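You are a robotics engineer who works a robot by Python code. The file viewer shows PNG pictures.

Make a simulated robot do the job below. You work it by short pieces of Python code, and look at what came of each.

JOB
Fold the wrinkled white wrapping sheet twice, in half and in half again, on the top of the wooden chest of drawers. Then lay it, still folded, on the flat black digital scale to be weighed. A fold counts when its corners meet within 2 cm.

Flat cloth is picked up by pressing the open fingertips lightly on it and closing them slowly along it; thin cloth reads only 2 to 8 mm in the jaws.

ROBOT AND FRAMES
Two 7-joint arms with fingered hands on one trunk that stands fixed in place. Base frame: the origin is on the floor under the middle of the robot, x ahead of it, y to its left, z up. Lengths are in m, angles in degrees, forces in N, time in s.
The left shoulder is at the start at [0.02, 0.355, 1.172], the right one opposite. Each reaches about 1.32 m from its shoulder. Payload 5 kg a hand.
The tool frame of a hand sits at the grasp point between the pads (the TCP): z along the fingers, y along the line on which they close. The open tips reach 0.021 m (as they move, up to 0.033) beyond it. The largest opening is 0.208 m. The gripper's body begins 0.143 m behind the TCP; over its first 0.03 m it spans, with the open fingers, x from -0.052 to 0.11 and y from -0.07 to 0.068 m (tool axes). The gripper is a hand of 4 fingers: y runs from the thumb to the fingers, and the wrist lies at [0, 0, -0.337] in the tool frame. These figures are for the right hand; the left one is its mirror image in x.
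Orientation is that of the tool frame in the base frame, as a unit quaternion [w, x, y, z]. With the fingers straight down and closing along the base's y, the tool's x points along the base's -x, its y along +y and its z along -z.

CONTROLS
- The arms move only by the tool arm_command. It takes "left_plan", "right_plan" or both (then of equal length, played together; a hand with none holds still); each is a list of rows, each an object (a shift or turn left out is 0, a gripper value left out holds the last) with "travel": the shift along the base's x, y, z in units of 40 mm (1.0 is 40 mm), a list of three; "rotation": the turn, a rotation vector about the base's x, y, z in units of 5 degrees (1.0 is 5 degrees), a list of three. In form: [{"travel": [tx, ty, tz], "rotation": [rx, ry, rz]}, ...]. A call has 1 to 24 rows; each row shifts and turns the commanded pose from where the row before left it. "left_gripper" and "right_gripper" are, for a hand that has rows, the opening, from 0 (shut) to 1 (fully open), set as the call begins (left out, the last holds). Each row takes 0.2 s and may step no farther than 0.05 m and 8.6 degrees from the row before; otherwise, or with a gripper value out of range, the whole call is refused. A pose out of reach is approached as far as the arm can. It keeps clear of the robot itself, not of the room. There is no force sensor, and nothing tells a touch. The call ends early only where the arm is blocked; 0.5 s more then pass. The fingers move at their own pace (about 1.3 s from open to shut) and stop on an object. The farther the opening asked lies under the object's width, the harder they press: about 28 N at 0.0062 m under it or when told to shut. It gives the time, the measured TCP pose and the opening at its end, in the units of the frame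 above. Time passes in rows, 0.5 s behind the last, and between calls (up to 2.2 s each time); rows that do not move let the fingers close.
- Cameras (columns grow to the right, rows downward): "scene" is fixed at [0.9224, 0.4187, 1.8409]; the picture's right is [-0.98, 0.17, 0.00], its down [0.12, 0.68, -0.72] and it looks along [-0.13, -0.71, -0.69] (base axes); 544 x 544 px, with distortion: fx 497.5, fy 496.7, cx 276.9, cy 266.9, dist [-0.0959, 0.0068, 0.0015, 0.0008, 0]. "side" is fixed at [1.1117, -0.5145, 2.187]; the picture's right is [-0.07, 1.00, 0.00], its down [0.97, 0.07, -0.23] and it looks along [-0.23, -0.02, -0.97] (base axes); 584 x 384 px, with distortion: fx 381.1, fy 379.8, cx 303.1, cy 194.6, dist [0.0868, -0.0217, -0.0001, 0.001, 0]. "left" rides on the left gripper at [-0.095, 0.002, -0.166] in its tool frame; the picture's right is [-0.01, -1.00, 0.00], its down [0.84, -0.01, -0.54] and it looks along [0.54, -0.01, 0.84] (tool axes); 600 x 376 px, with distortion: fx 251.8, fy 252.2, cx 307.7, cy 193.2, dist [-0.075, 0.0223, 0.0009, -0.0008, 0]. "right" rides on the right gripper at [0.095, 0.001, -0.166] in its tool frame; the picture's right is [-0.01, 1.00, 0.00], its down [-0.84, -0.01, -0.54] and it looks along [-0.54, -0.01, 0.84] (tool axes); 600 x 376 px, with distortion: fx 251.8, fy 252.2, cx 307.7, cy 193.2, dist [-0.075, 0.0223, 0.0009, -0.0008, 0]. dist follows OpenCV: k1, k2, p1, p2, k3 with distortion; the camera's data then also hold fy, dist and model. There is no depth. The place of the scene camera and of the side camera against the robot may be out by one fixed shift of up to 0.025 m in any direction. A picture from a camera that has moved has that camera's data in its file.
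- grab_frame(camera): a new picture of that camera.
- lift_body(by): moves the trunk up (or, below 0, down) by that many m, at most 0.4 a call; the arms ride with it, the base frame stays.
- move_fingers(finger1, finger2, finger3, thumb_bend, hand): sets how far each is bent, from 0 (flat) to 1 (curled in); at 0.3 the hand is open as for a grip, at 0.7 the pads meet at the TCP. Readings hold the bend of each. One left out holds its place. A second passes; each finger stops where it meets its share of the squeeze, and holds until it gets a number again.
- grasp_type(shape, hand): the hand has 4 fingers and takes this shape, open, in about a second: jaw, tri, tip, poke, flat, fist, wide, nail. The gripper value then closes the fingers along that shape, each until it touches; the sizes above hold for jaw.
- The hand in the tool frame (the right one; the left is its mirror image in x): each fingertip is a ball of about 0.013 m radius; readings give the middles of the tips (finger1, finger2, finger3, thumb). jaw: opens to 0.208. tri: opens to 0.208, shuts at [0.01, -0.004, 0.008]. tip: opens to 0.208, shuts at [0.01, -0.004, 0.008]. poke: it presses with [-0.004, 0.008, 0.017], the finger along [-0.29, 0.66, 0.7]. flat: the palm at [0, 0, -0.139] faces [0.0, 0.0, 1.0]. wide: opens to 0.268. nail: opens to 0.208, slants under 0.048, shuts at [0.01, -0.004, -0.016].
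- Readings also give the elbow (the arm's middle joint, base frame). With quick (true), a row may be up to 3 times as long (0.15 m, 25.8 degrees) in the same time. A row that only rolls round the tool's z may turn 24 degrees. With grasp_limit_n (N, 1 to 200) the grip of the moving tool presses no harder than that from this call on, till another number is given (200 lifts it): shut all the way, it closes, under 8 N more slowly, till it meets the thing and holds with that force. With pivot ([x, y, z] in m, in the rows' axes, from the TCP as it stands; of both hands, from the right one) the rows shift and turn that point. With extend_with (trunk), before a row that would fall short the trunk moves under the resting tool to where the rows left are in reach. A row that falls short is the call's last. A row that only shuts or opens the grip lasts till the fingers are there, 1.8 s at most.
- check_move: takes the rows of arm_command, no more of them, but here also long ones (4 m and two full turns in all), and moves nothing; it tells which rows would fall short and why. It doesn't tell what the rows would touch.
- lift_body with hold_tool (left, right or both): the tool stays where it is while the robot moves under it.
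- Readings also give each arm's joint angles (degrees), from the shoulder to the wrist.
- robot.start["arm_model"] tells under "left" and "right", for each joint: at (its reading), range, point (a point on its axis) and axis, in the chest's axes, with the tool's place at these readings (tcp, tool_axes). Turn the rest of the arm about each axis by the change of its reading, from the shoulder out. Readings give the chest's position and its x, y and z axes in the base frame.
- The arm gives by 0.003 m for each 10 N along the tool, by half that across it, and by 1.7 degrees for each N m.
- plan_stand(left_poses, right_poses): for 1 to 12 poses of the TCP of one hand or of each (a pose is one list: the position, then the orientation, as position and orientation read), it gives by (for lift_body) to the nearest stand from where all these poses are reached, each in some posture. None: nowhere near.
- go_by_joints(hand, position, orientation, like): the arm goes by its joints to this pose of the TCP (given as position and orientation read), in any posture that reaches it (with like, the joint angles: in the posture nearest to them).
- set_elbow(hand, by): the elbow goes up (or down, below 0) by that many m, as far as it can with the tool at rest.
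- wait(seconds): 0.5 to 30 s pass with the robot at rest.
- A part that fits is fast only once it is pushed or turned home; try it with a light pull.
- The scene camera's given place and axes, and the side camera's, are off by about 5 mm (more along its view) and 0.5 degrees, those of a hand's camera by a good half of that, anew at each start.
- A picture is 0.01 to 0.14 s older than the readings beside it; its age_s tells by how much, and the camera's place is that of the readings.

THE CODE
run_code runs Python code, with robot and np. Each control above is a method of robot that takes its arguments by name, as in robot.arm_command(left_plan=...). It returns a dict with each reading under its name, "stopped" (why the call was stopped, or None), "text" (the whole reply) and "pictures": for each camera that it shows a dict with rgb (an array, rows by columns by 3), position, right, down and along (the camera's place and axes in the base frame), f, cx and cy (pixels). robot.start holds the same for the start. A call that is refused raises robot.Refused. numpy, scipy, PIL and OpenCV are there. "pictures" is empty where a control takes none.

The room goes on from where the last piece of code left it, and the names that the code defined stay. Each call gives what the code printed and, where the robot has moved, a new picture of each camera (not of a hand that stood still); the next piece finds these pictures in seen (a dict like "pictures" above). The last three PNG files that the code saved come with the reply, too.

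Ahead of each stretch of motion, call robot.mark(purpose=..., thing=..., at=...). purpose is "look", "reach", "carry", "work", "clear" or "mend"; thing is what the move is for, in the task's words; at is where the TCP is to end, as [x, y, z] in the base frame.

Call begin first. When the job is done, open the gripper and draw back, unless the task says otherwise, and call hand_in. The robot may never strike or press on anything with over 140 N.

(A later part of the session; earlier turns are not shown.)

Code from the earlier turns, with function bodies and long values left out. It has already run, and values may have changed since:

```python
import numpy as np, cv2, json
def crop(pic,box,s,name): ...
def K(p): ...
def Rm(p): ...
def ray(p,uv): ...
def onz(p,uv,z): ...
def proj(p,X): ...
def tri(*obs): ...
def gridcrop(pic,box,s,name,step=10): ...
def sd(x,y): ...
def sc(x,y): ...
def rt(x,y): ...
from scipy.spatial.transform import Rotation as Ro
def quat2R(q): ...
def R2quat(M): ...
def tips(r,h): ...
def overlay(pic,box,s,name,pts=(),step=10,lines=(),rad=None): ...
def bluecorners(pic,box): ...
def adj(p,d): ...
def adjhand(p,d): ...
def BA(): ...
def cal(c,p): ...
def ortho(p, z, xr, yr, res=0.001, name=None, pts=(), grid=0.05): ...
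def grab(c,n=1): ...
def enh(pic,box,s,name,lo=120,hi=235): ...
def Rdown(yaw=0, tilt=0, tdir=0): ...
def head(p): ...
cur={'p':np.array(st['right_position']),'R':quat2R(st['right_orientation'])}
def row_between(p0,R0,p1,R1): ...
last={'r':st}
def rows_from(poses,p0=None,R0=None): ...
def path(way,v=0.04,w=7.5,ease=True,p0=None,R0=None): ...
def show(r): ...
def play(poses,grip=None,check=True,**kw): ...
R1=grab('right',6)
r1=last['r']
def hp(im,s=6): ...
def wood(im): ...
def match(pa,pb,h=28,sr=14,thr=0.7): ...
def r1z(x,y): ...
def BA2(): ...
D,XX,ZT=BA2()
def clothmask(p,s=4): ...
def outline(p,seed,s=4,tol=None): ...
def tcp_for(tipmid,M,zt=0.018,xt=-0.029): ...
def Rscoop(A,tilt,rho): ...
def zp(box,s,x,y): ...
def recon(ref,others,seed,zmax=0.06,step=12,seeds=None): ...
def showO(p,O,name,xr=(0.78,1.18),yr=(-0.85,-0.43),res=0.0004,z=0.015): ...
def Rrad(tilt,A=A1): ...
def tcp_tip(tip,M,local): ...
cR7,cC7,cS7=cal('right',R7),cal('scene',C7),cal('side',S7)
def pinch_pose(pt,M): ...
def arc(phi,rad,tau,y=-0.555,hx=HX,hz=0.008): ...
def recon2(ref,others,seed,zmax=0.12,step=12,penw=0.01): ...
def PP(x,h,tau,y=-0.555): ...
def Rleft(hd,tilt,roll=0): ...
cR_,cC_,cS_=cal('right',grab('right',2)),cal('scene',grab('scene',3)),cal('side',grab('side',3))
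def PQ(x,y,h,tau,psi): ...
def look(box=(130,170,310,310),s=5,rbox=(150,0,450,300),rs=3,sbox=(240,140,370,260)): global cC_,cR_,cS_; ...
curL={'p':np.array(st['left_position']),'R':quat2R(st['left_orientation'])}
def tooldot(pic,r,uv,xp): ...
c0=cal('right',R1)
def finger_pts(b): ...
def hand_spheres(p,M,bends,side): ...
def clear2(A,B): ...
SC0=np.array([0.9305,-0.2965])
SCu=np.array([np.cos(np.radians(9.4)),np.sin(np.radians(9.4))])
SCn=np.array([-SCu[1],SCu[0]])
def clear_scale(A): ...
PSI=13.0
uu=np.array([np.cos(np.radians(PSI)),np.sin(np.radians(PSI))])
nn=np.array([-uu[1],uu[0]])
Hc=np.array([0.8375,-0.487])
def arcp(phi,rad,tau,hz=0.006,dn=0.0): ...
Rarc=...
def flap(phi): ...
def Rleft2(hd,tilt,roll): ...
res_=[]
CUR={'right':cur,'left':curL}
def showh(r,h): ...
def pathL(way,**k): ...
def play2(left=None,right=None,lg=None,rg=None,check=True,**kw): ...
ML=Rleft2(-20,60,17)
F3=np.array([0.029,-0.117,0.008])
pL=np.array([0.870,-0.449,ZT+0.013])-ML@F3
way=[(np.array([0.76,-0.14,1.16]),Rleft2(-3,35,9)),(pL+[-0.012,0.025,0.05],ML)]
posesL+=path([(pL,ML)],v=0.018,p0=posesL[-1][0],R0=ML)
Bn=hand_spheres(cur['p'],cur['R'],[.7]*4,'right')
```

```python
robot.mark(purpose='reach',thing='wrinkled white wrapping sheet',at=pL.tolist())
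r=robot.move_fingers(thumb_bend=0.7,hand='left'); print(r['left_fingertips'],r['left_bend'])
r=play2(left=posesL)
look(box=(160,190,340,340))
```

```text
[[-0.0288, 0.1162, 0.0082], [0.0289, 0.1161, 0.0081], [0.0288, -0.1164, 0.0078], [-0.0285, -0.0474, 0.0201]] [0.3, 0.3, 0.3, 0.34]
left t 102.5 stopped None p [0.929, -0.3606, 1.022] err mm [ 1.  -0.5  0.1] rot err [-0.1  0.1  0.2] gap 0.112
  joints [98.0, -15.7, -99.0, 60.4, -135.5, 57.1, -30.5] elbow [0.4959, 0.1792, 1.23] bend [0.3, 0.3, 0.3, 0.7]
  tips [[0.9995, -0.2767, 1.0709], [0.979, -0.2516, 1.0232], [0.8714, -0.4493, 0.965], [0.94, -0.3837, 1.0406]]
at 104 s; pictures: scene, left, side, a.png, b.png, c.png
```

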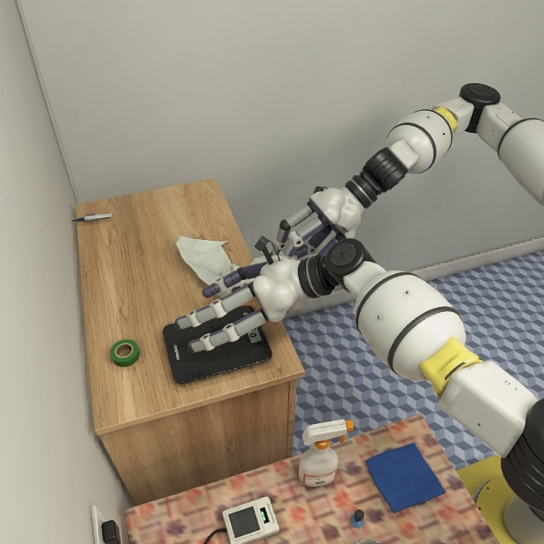

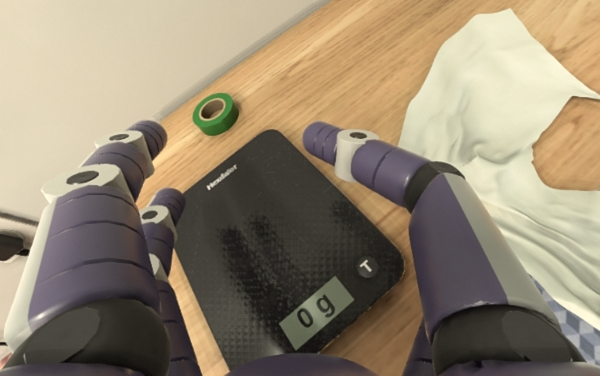

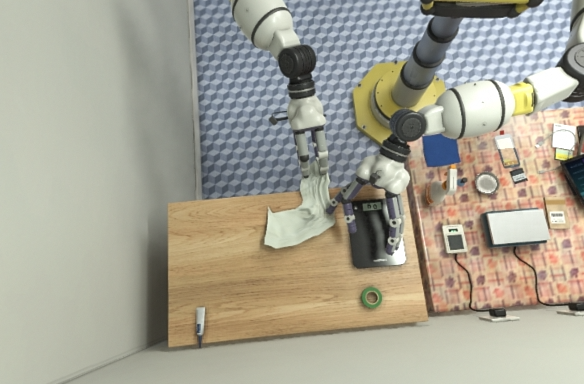

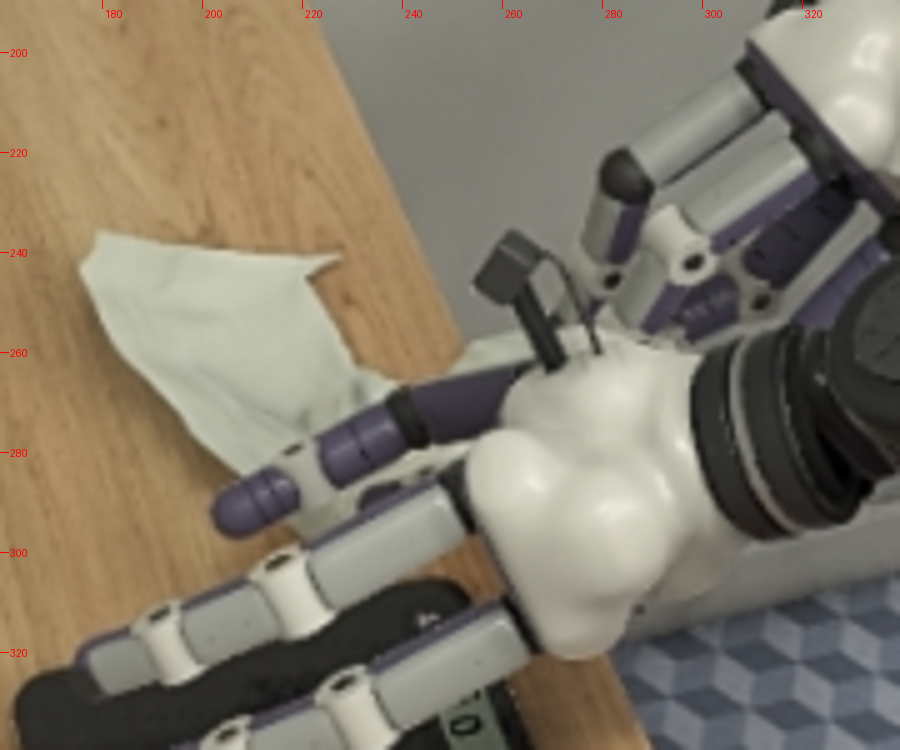

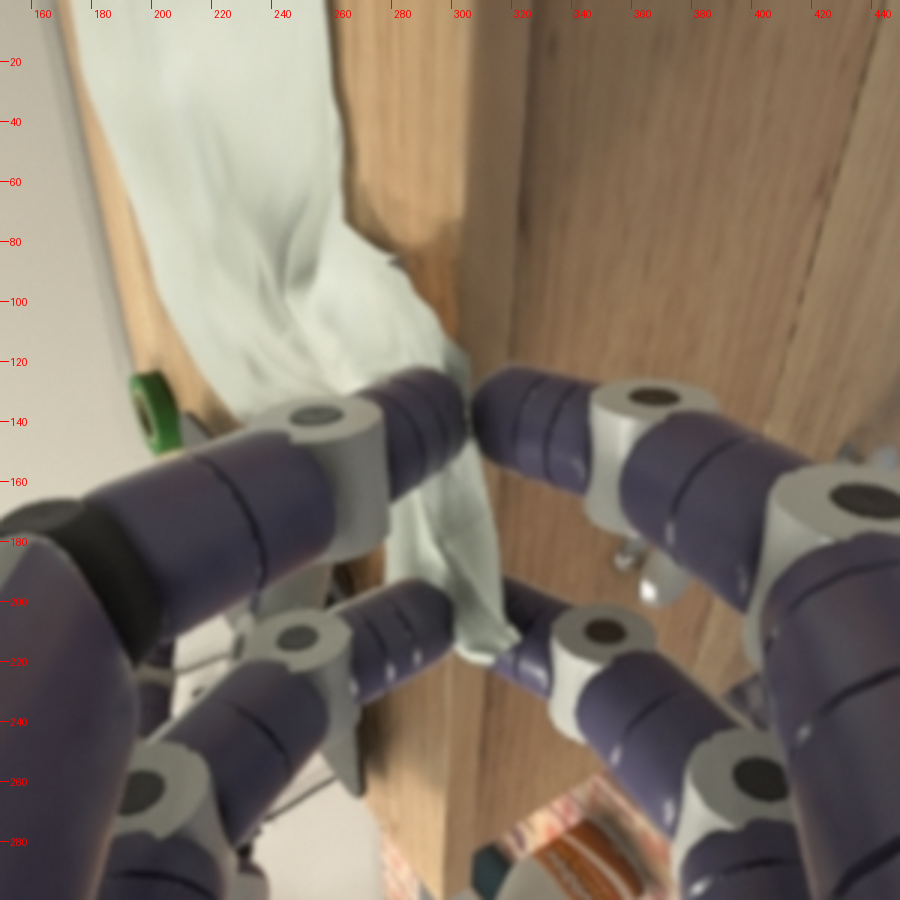

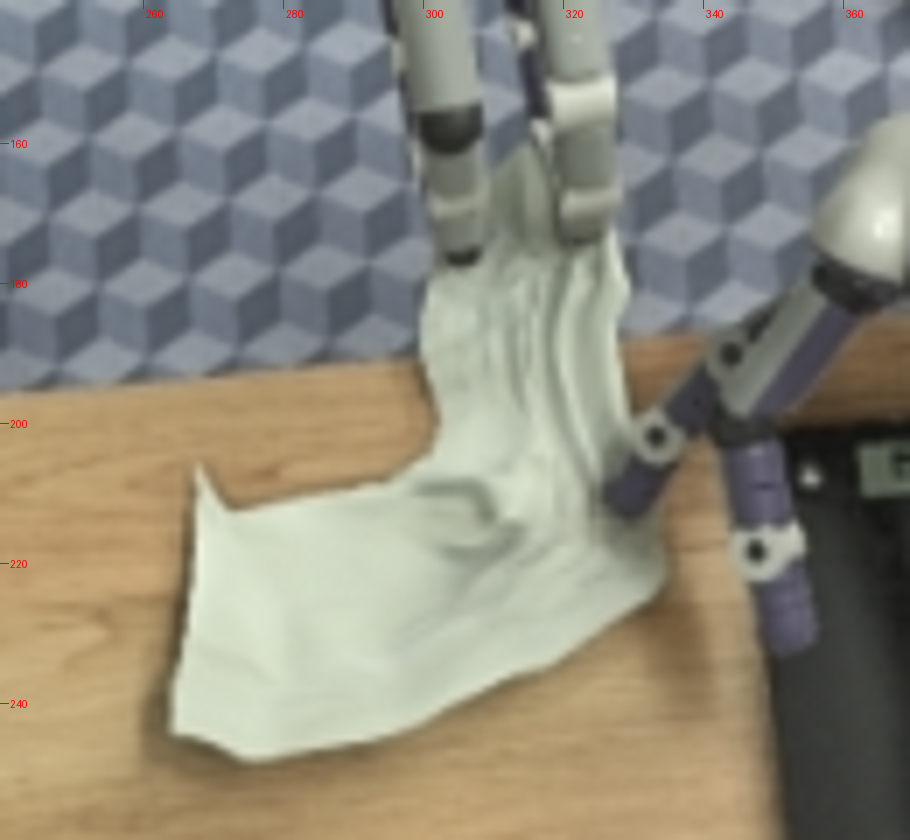

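```python
print(last['r']['left_fingertips'])
wr=[arcp(20,0.097,53),arcp(29,0.097,49),arcp(38,0.097,42),arcp(46,0.097,35),arcp(54,0.097,28),arcp(62,0.097,21),arcp(70,0.097,14),arcp(78,0.097,7),arcp(86,0.097,0),arcp(94,0.097,-6),arcp(102,0.097,-8)]
wr=[(cur['p'],cur['R'])]+wr
pL2=curL['p']+[0,0,-0.0015]
robot.mark(purpose='work',thing='wrinkled white wrapping sheet',at=[0.925,-0.467,0.99])
r=play2(left=[(pL2,ML)],right=wr)
def lookL(box=(160,170,340,340),s=5,sbox=(240,140,370,260)):
    global cR_,cC_,cS_,cL_
    cR_,cC_,cS_,cL_=cal('right',grab('right',2)),cal('scene',grab('scene',3)),cal('side',grab('side',3)),cal('left',grab('left',2))
    overlay(cC_,box,s,'a.png',(),20); overlay(cS_,sbox,7,'c.png',(),20)
lookL()
```

```text
[[-0.0288, 0.1162, 0.0082], [0.0289, 0.1161, 0.0081], [0.0288, -0.1164, 0.0078], [-0.0293, -0.0099, 0.0064]]
NOT IN REACH right hand would fall short: row 12 (row 12: joint 1, 2 at its end (1 is at the shoulder); short by 0.011 m and 2.0 degrees; another posture of the arm reaches the last pose; with extend_with the robot looks for a place from which the rows are in reach)
left fingertips at the last pose, as now bent (base frame): [[1.0, -0.276, 1.07], [0.98, -0.251, 1.022], [0.871, -0.45, 0.963], [0.94, -0.384, 1.039]]
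right fingertips at the last pose, as now bent (base frame): [[0.85, -0.514, 1.053], [0.843, -0.456, 1.051], [0.865, -0.451, 1.049], [0.874, -0.51, 1.049]]
at 106 s; pictures: scene, side, a.png, c.png
```

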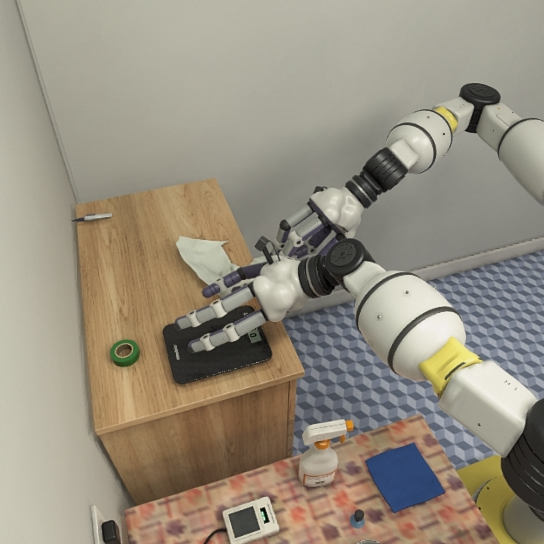

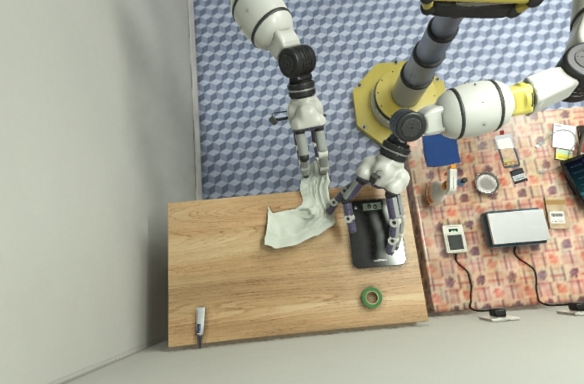

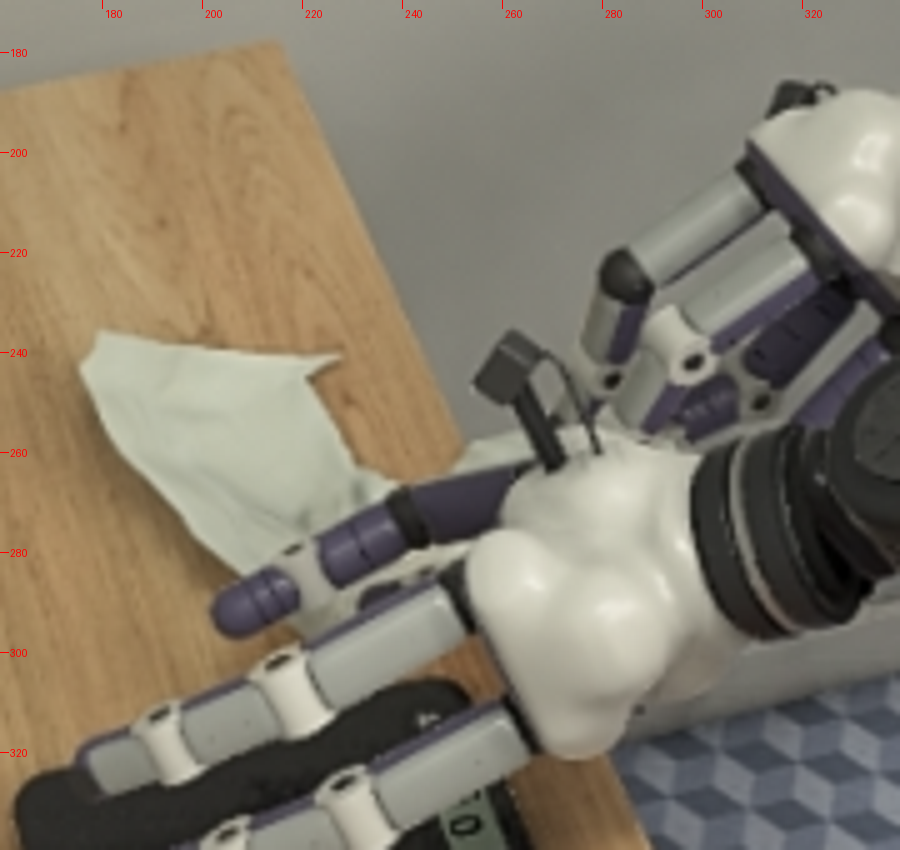

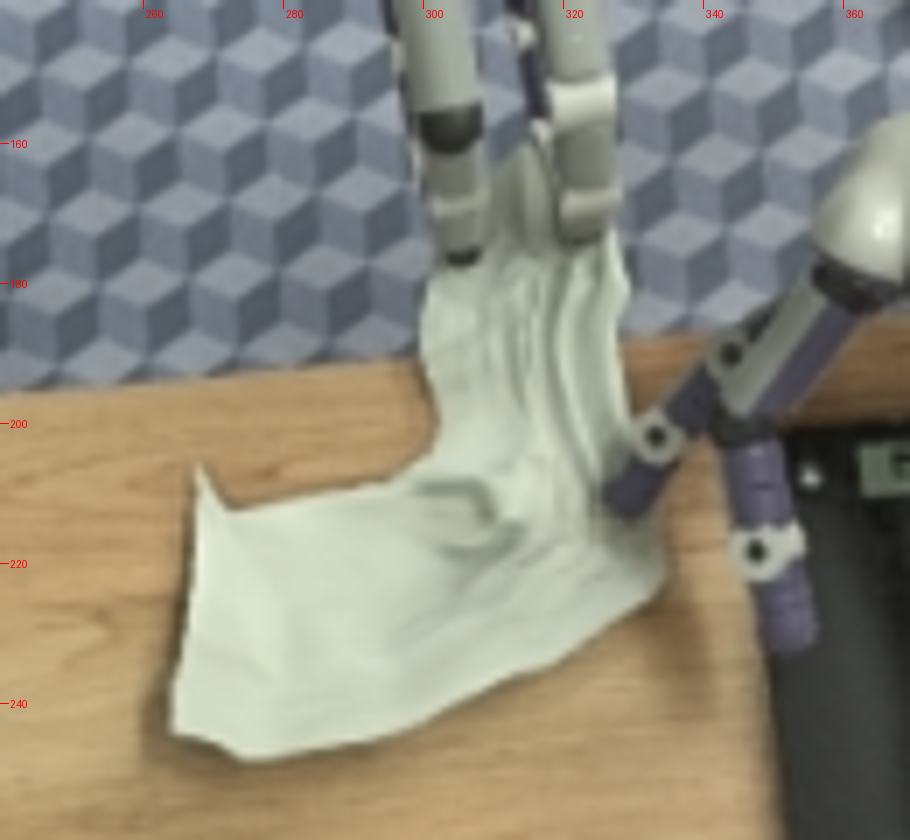

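```python
wr=wr[:-2]+[arcp(94,0.097,-4),arcp(102,0.097,-4)]
r=play2(left=[(pL2,ML)],right=wr)
lookL()
```

```text
left t 111.1 stopped None p [0.9287, -0.36, 1.022] err mm [0.7 0.1 1.6] rot err [-0.3  0.2  0.2] gap 0.1126
  joints [97.9, -15.7, -99.0, 60.4, -135.6, 56.9, -30.3] elbow [0.4984, 0.183, 1.2291] bend [0.3, 0.3, 0.3, 0.7]
  tips [[0.9993, -0.2759, 1.0704], [0.9787, -0.251, 1.0226], [0.871, -0.449, 0.9655], [0.9397, -0.3844, 1.0398]]
right t 111.1 stopped None p [0.8584, -0.4834, 1.0613] err mm [ 0.7 -1.1  1.2] rot err [0.3 0.3 0.2] gap 0.0
  joints [-64.7, 147.0, 66.3, 56.2, -66.7, 98.4, 6.5] elbow [0.4322, -0.6039, 1.3481] bend [0.69, 0.71, 0.69, 0.7]
  tips [[0.8502, -0.5151, 1.0539], [0.8429, -0.4579, 1.0514], [0.8656, -0.4524, 1.0514], [0.8736, -0.5108, 1.0513]]
at 113 s; pictures: scene, right, side, a.png, c.png
```

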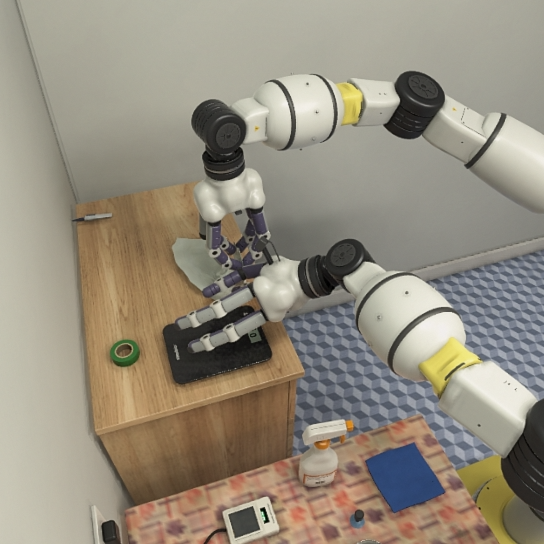

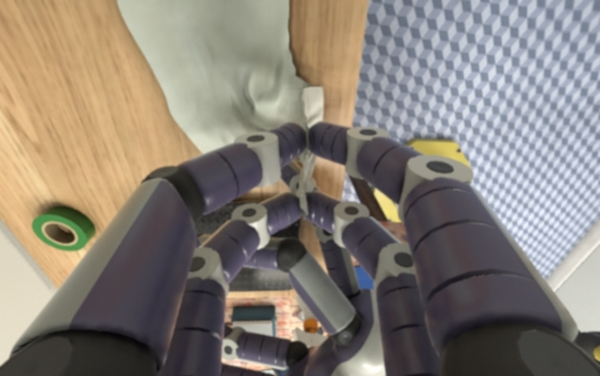

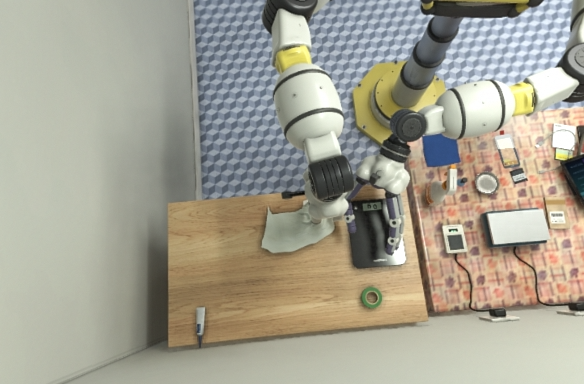

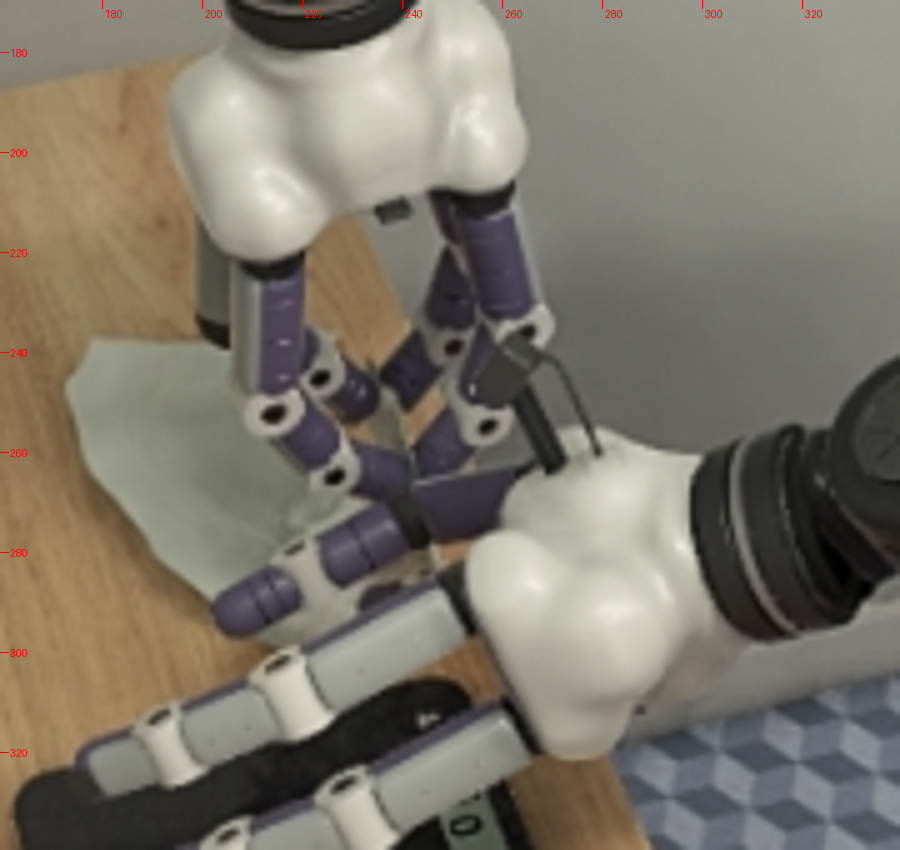

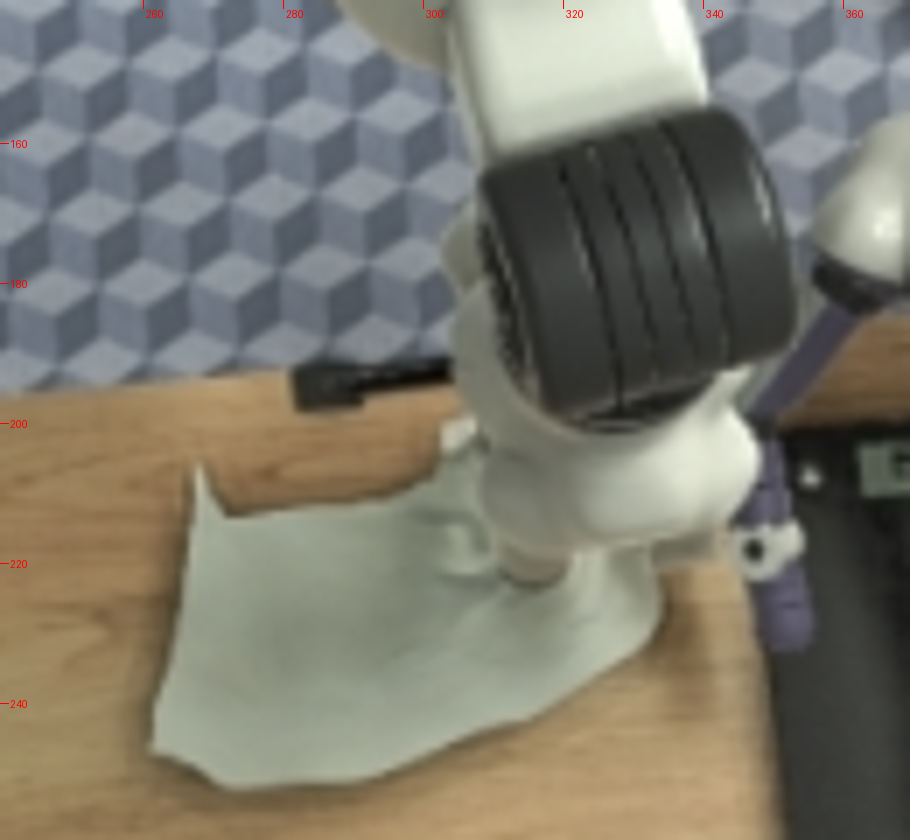

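```python
overlay(cL_,(300,0,600,376),3,'a.png',(),20)
overlay(cR_,(200,40,400,260),4,'b.png',(),20)
AL=hand_spheres(curL['p'],curL['R'],[.3,.3,.3,.7],'left')
for phi,rad,tau in [(110,.097,-3),(120,.097,-2),(130,.097,0),(140,.097,1),(150,.097,2)]:
    q=arcp(phi,rad,tau); B=hand_spheres(*q,[.7]*4,'right'); print(phi,q[0].round(3),round(clear2(AL,B),3))
print(robot.check_move(right_plan=rows_from([arcp(*t) for t in [(110,.097,-3),(120,.097,-2),(130,.097,0),(140,.097,1),(150,.097,2)]]))['text'])
```

```text
110 [ 0.87  -0.479  1.056] 0.012
120 [ 0.885 -0.476  1.049] 0.01
130 [ 0.898 -0.473  1.04 ] 0.008
140 [ 0.91  -0.47   1.028] 0.01
150 [ 0.919 -0.468  1.014] 0.016
right hand would fall short: row 2, 4 (row 2: joint 1, 2 at its end (1 is at the shoulder); short by 0.018 m and 1.0 degrees; another posture of the arm reaches the last pose; with extend_with the robot looks for a place from which the rows are in reach)
right fingertips at the last pose, as now bent (base frame): [[0.913, -0.5, 1.004], [0.905, -0.442, 1.003], [0.928, -0.437, 1.005], [0.935, -0.496, 1.005]]
at 115 s; pictures: scene, side, a.png, b.png
```

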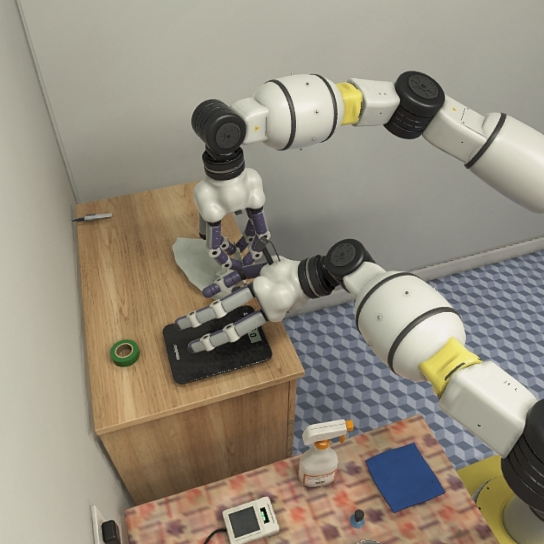

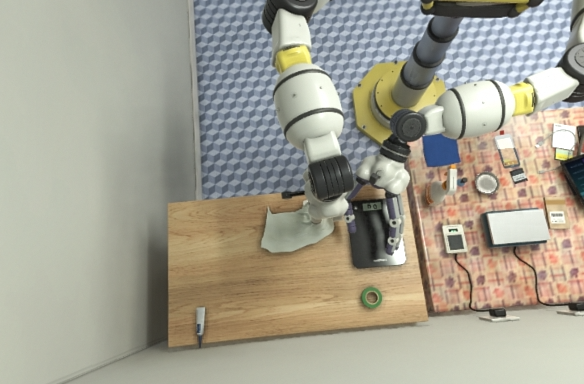

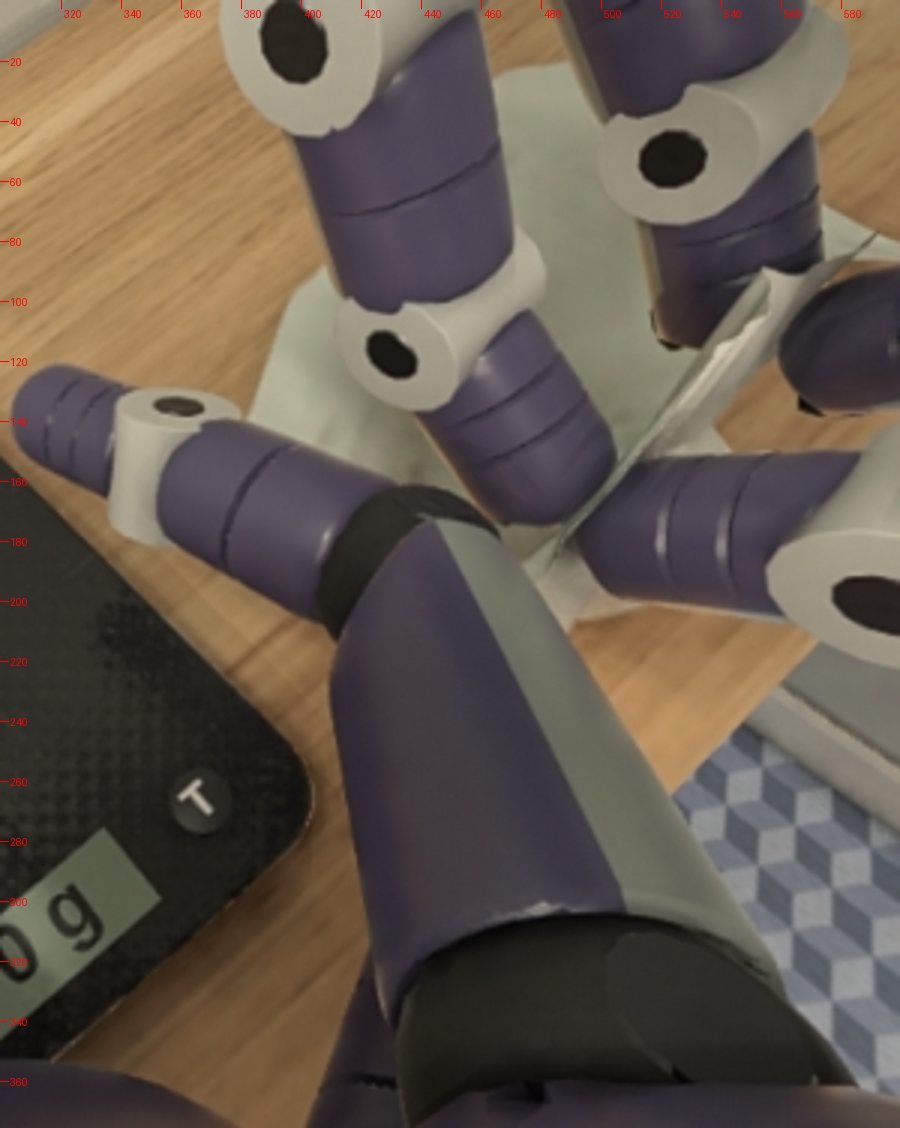

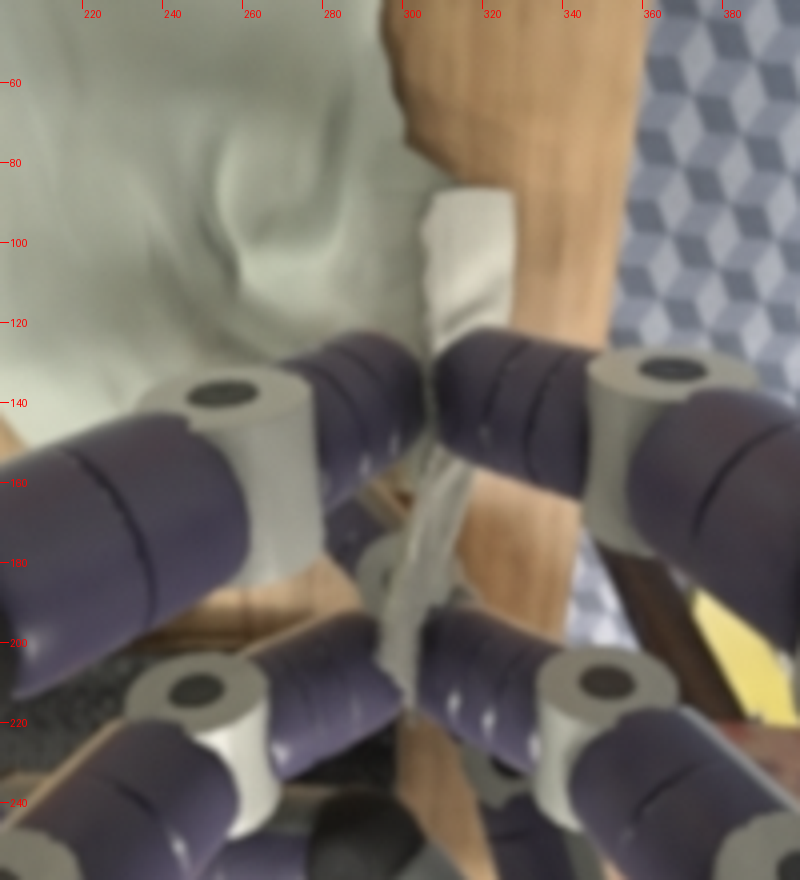

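```python
def closest(A,B):
    d=np.linalg.norm(A[0][:,None]-B[0][None],axis=2)-A[1][:,None]-B[1][None]; i,j=np.unravel_index(d.argmin(),d.shape)
    return round(d.min(),3),int(A[2][i]),A[0][i].round(3).tolist(),int(B[2][j]),B[0][j].round(3).tolist()
seq=[(110,.097,-2,0.006,-.001),(119,.097,1,0.006,-.002),(128,.097,3,0.006,-.003),(137,.097,5,0.006,-.003),(145,.097,6,0.006,-.003)]
for t in seq:
    q=arcp(*t); B=hand_spheres(*q,[.7]*4,'right'); print(t,q[0].round(3),closest(AL,B))
print(robot.check_move(right_plan=rows_from([arcp(*t) for t in seq]))['text'])
```

```text
(110, 0.097, -2, 0.006, -0.001) [ 0.87  -0.48   1.056] (np.float64(0.014), 3, [0.896, -0.404, 1.045], 2, [0.902, -0.443, 1.064])
(119, 0.097, 1, 0.006, -0.002) [ 0.884 -0.478  1.05 ] (np.float64(0.013), 3, [0.896, -0.404, 1.045], 2, [0.902, -0.444, 1.051])
(128, 0.097, 3, 0.006, -0.003) [ 0.896 -0.477  1.042] (np.float64(0.011), 3, [0.913, -0.403, 1.039], 2, [0.927, -0.44, 1.053])
(137, 0.097, 5, 0.006, -0.003) [ 0.907 -0.474  1.031] (np.float64(0.011), 3, [0.913, -0.403, 1.039], 2, [0.925, -0.44, 1.034])
(145, 0.097, 6, 0.006, -0.003) [ 0.915 -0.472  1.021] (np.float64(0.015), 3, [0.913, -0.403, 1.039], 2, [0.933, -0.438, 1.024])
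every row is in reach
right fingertips at the last pose, as now bent (base frame): [[0.909, -0.504, 1.01], [0.902, -0.446, 1.01], [0.924, -0.441, 1.013], [0.932, -0.5, 1.013]]
at 118 s; pictures: scene, side
```

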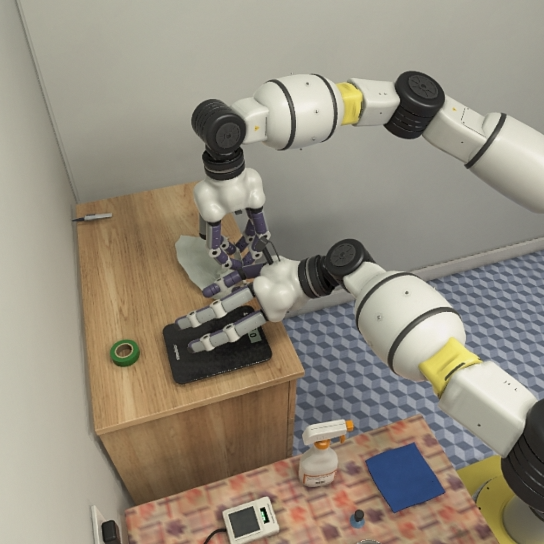

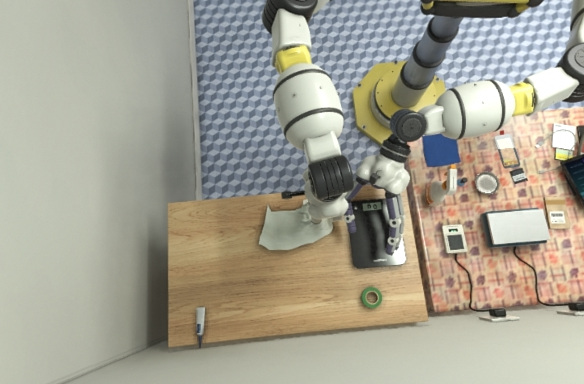

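```python
r=play2(right=[arcp(*t) for t in seq])
lookL(); overlay(cR_,(150,20,400,260),4,'b.png',(),20)
```

```text
right t 121.5 stopped None p [0.9155, -0.4719, 1.0223] err mm [0.7 0.3 1.5] rot err [ 0.1  0.1 -0.1] gap 0.0
  joints [-65.9, 145.8, 64.7, 59.0, -68.2, 85.0, 7.7] elbow [0.4322, -0.6141, 1.3355] bend [0.69, 0.71, 0.69, 0.7]
  tips [[0.9087, -0.5032, 1.0125], [0.9021, -0.4449, 1.012], [0.9244, -0.4406, 1.0149], [0.9322, -0.499, 1.014]]
at 123 s; pictures: scene, right, side, a.png, c.png, b.png
```

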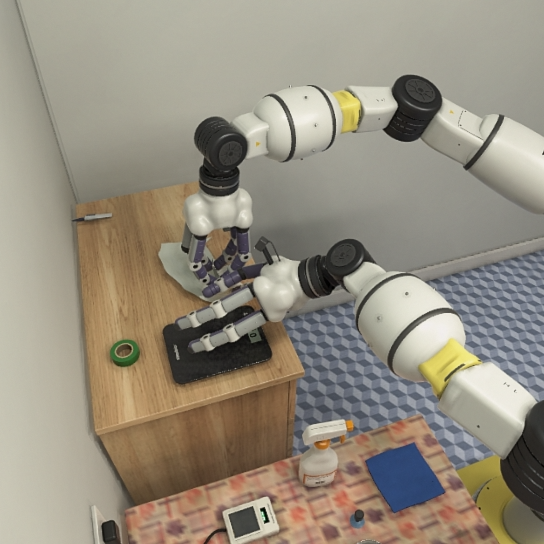

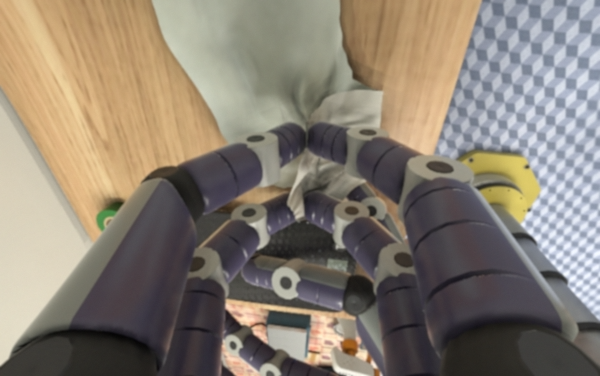

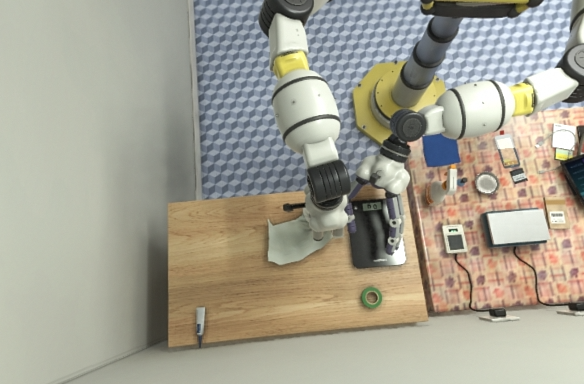

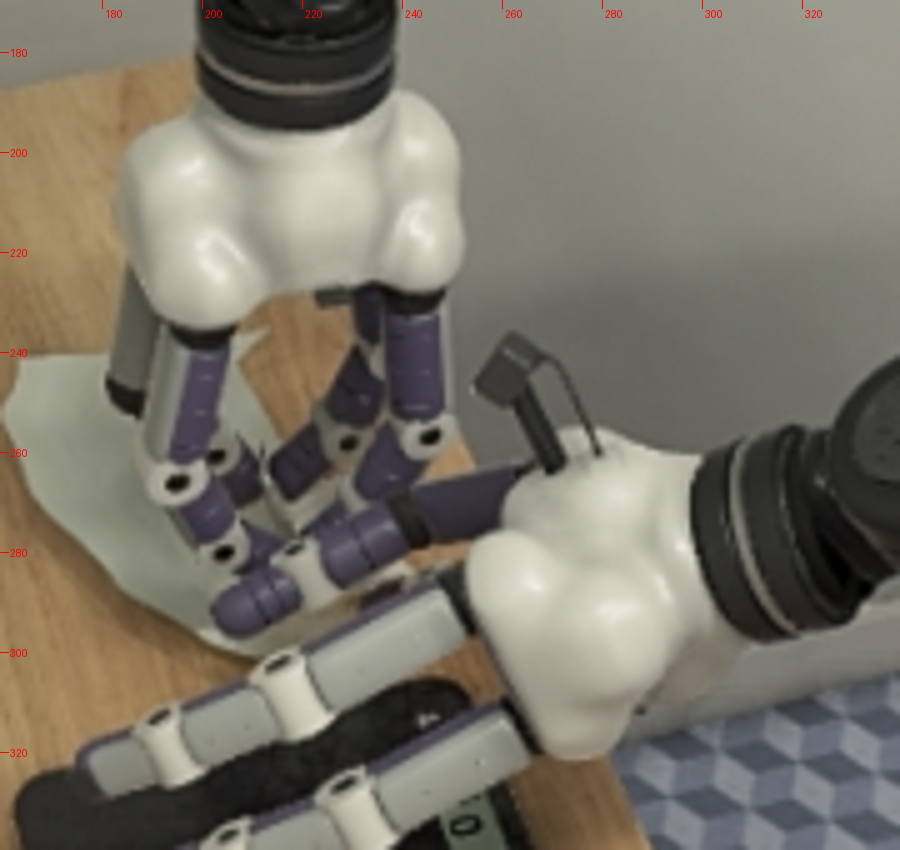

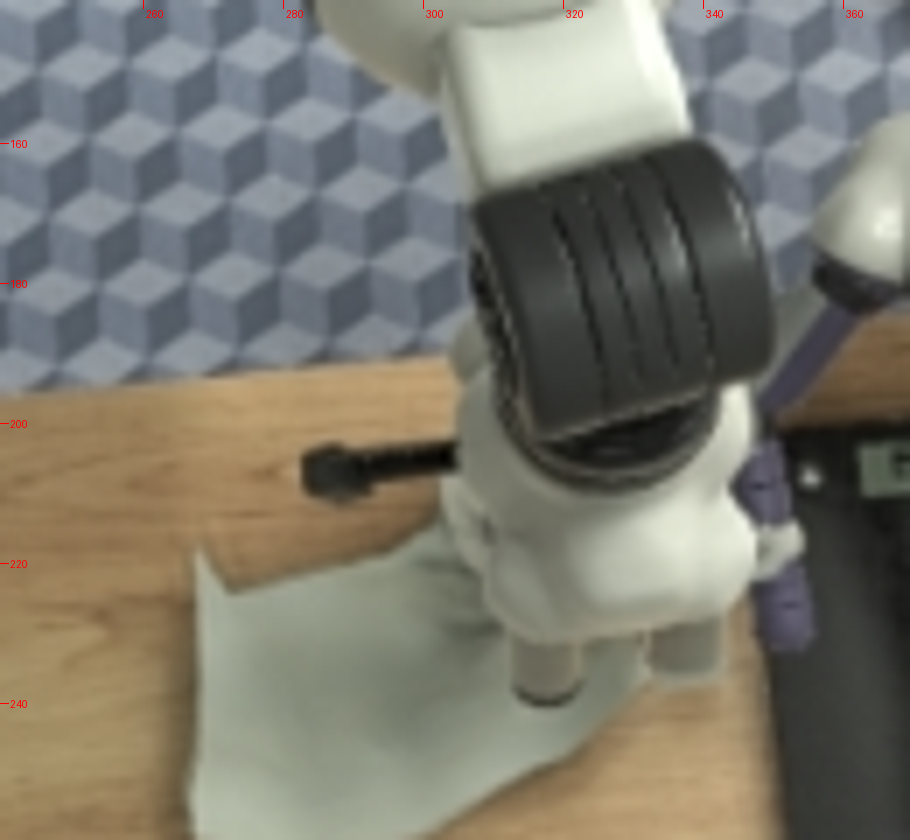

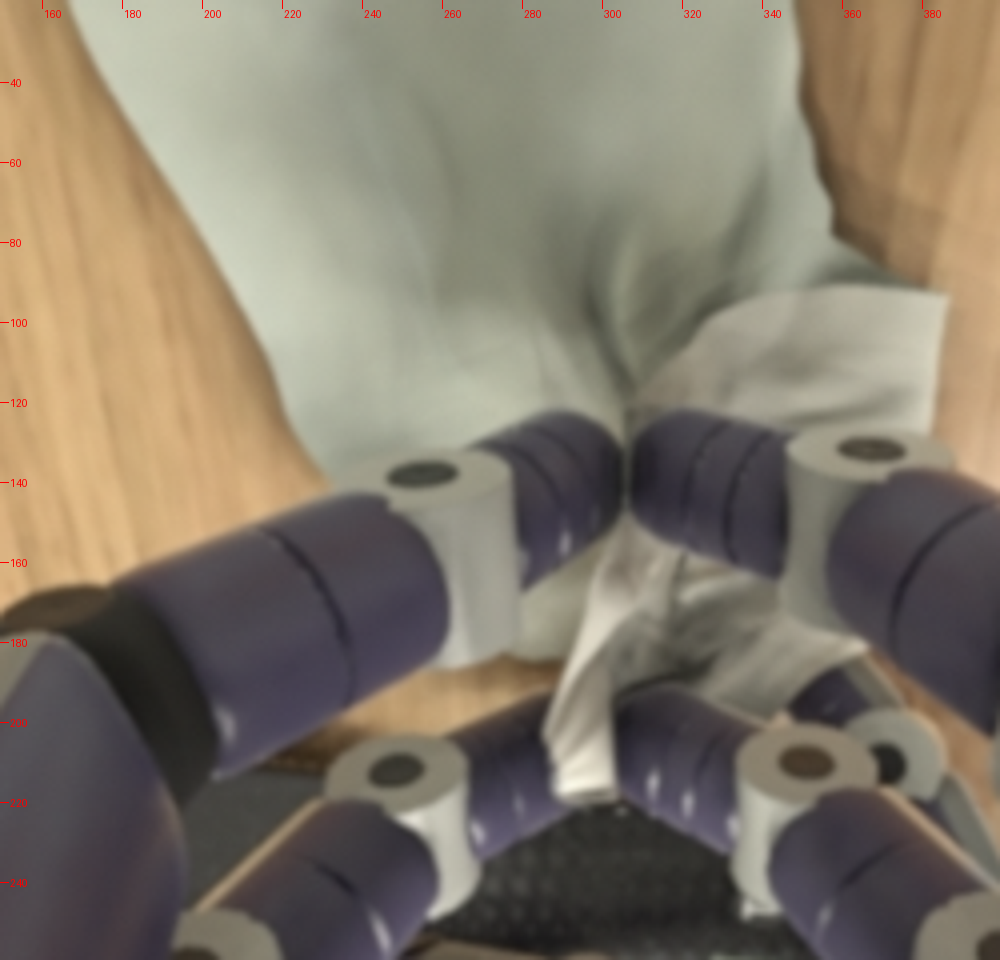

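```python
cR_,cC_,cS_,cL_=cal('right',grab('right',2)),cal('scene',grab('scene',3)),cal('side',grab('side',3)),cal('left',grab('left',2))
overlay(cC_,(150,220,270,320),8,'a.png',(),10); overlay(cS_,(255,195,355,275),9,'b.png',(),10); overlay(cL_,(300,0,600,376),3,'c.png',(),20)
```

```text
at 127 s; pictures: a.png, b.png, c.png
```

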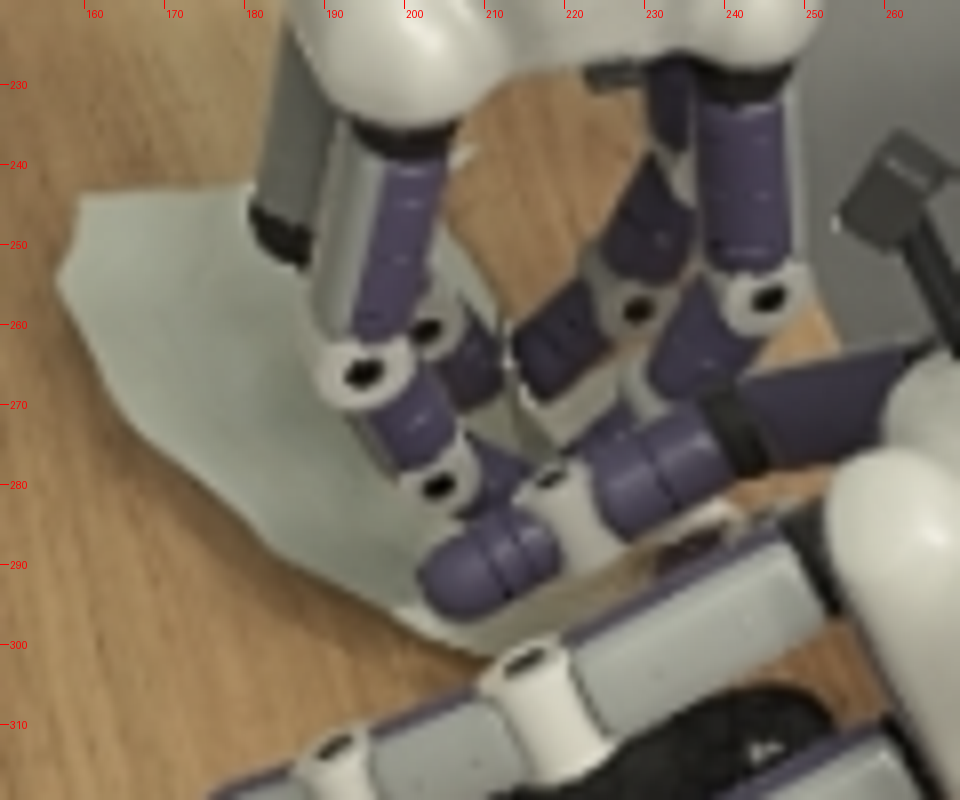

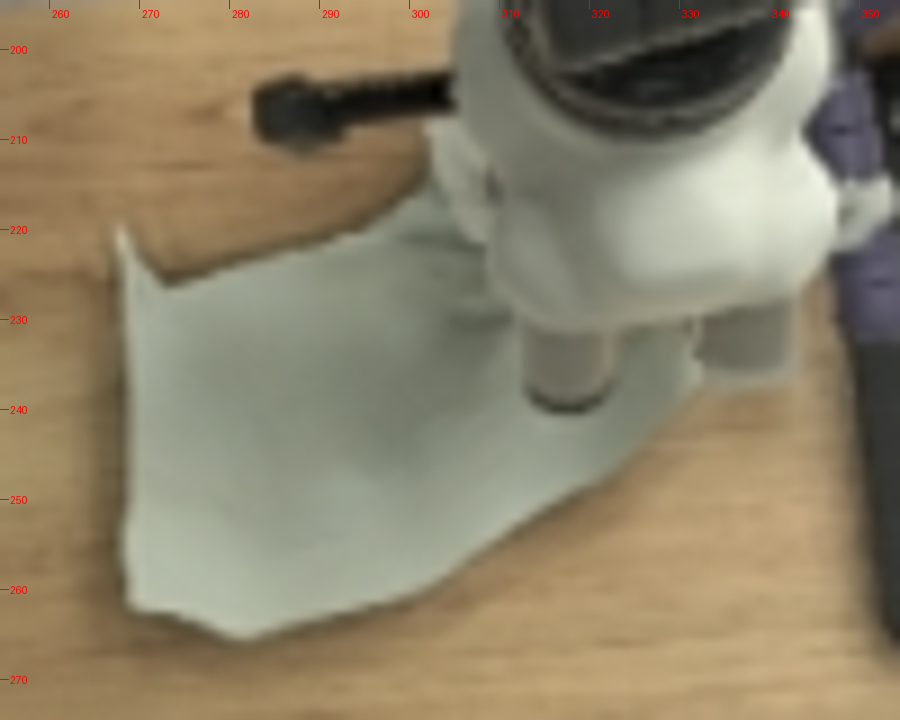

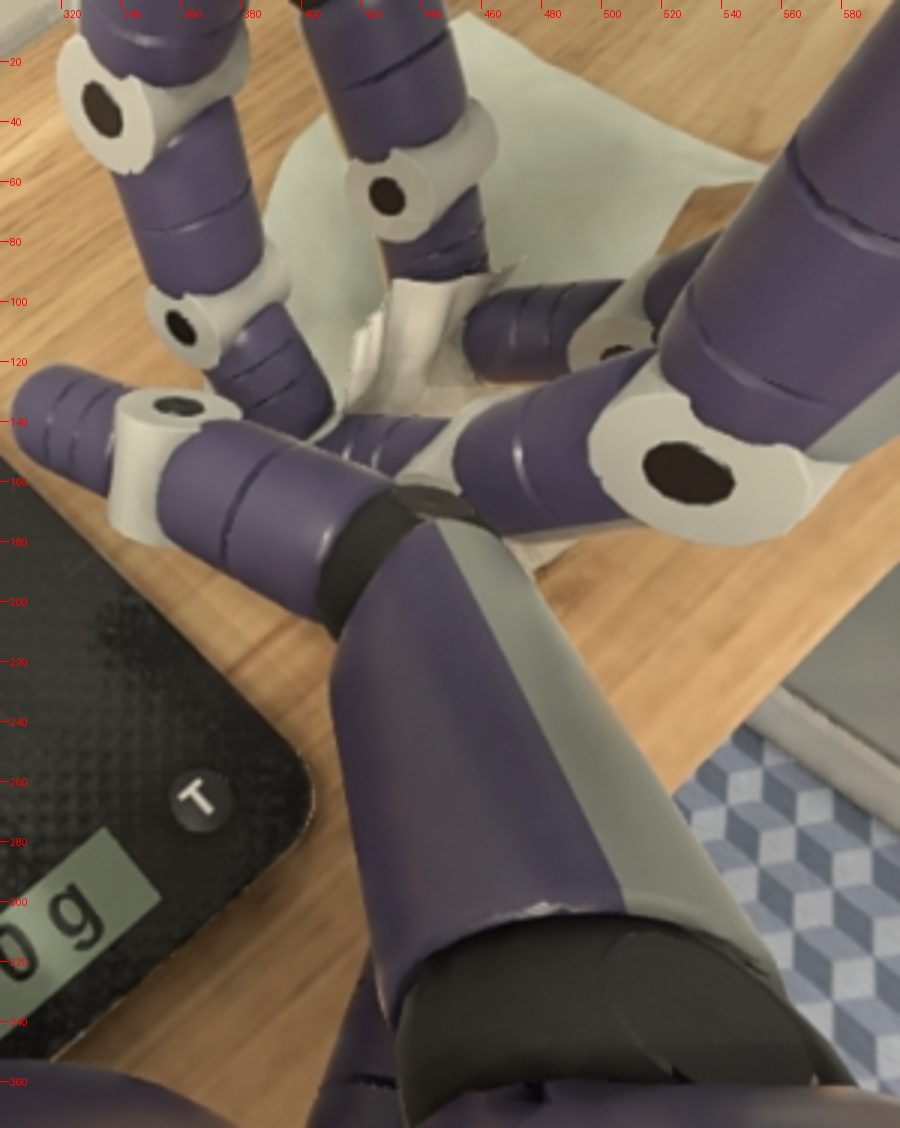

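```python
bC,bS,bL=(150,220),(255,195),(300,0)
print('cl1',tri((cC_,zp(bC,8,78,194)),(cS_,zp(bS,9,126,609)),(cL_,zp(bL,3,468,10))))
print('spike',tri((cC_,zp(bC,8,478,148)),(cS_,zp(bS,9,120,220))))
print('far1',tri((cC_,zp(bC,8,55,280)),(cS_,zp(bS,9,243,642))))
c2=cal('scene',grab('scene',3)); s2=cal('side',grab('side',3)); r2=cal('right',grab('right',2))
overlay(c2,(150,220,270,320),8,'a.png',(),10)
ortho(r2,ZT+0.015,(0.78,1.10),(-0.70,-0.38),0.0004,'b.png'); ortho(s2,ZT+0.02,(0.78,1.10),(-0.70,-0.38),0.0004,'c.png');
```

```text
cl1 (array([ 1.05492232, -0.63338255,  0.9887725 ]), [array([0. , 0.4]), array([-0.1, -0. ]), array([ 0.4, -0.9])])
spike (array([ 0.91926266, -0.64844067,  0.97909122]), [array([ 0.7, -0.2]), array([0. , 0.7])])
far1 (array([ 1.06294084, -0.5917553 ,  0.98949715]), [array([-0.2,  0.1]), array([-0. , -0.2])])
at 130 s; pictures: a.png, b.png, c.png
```

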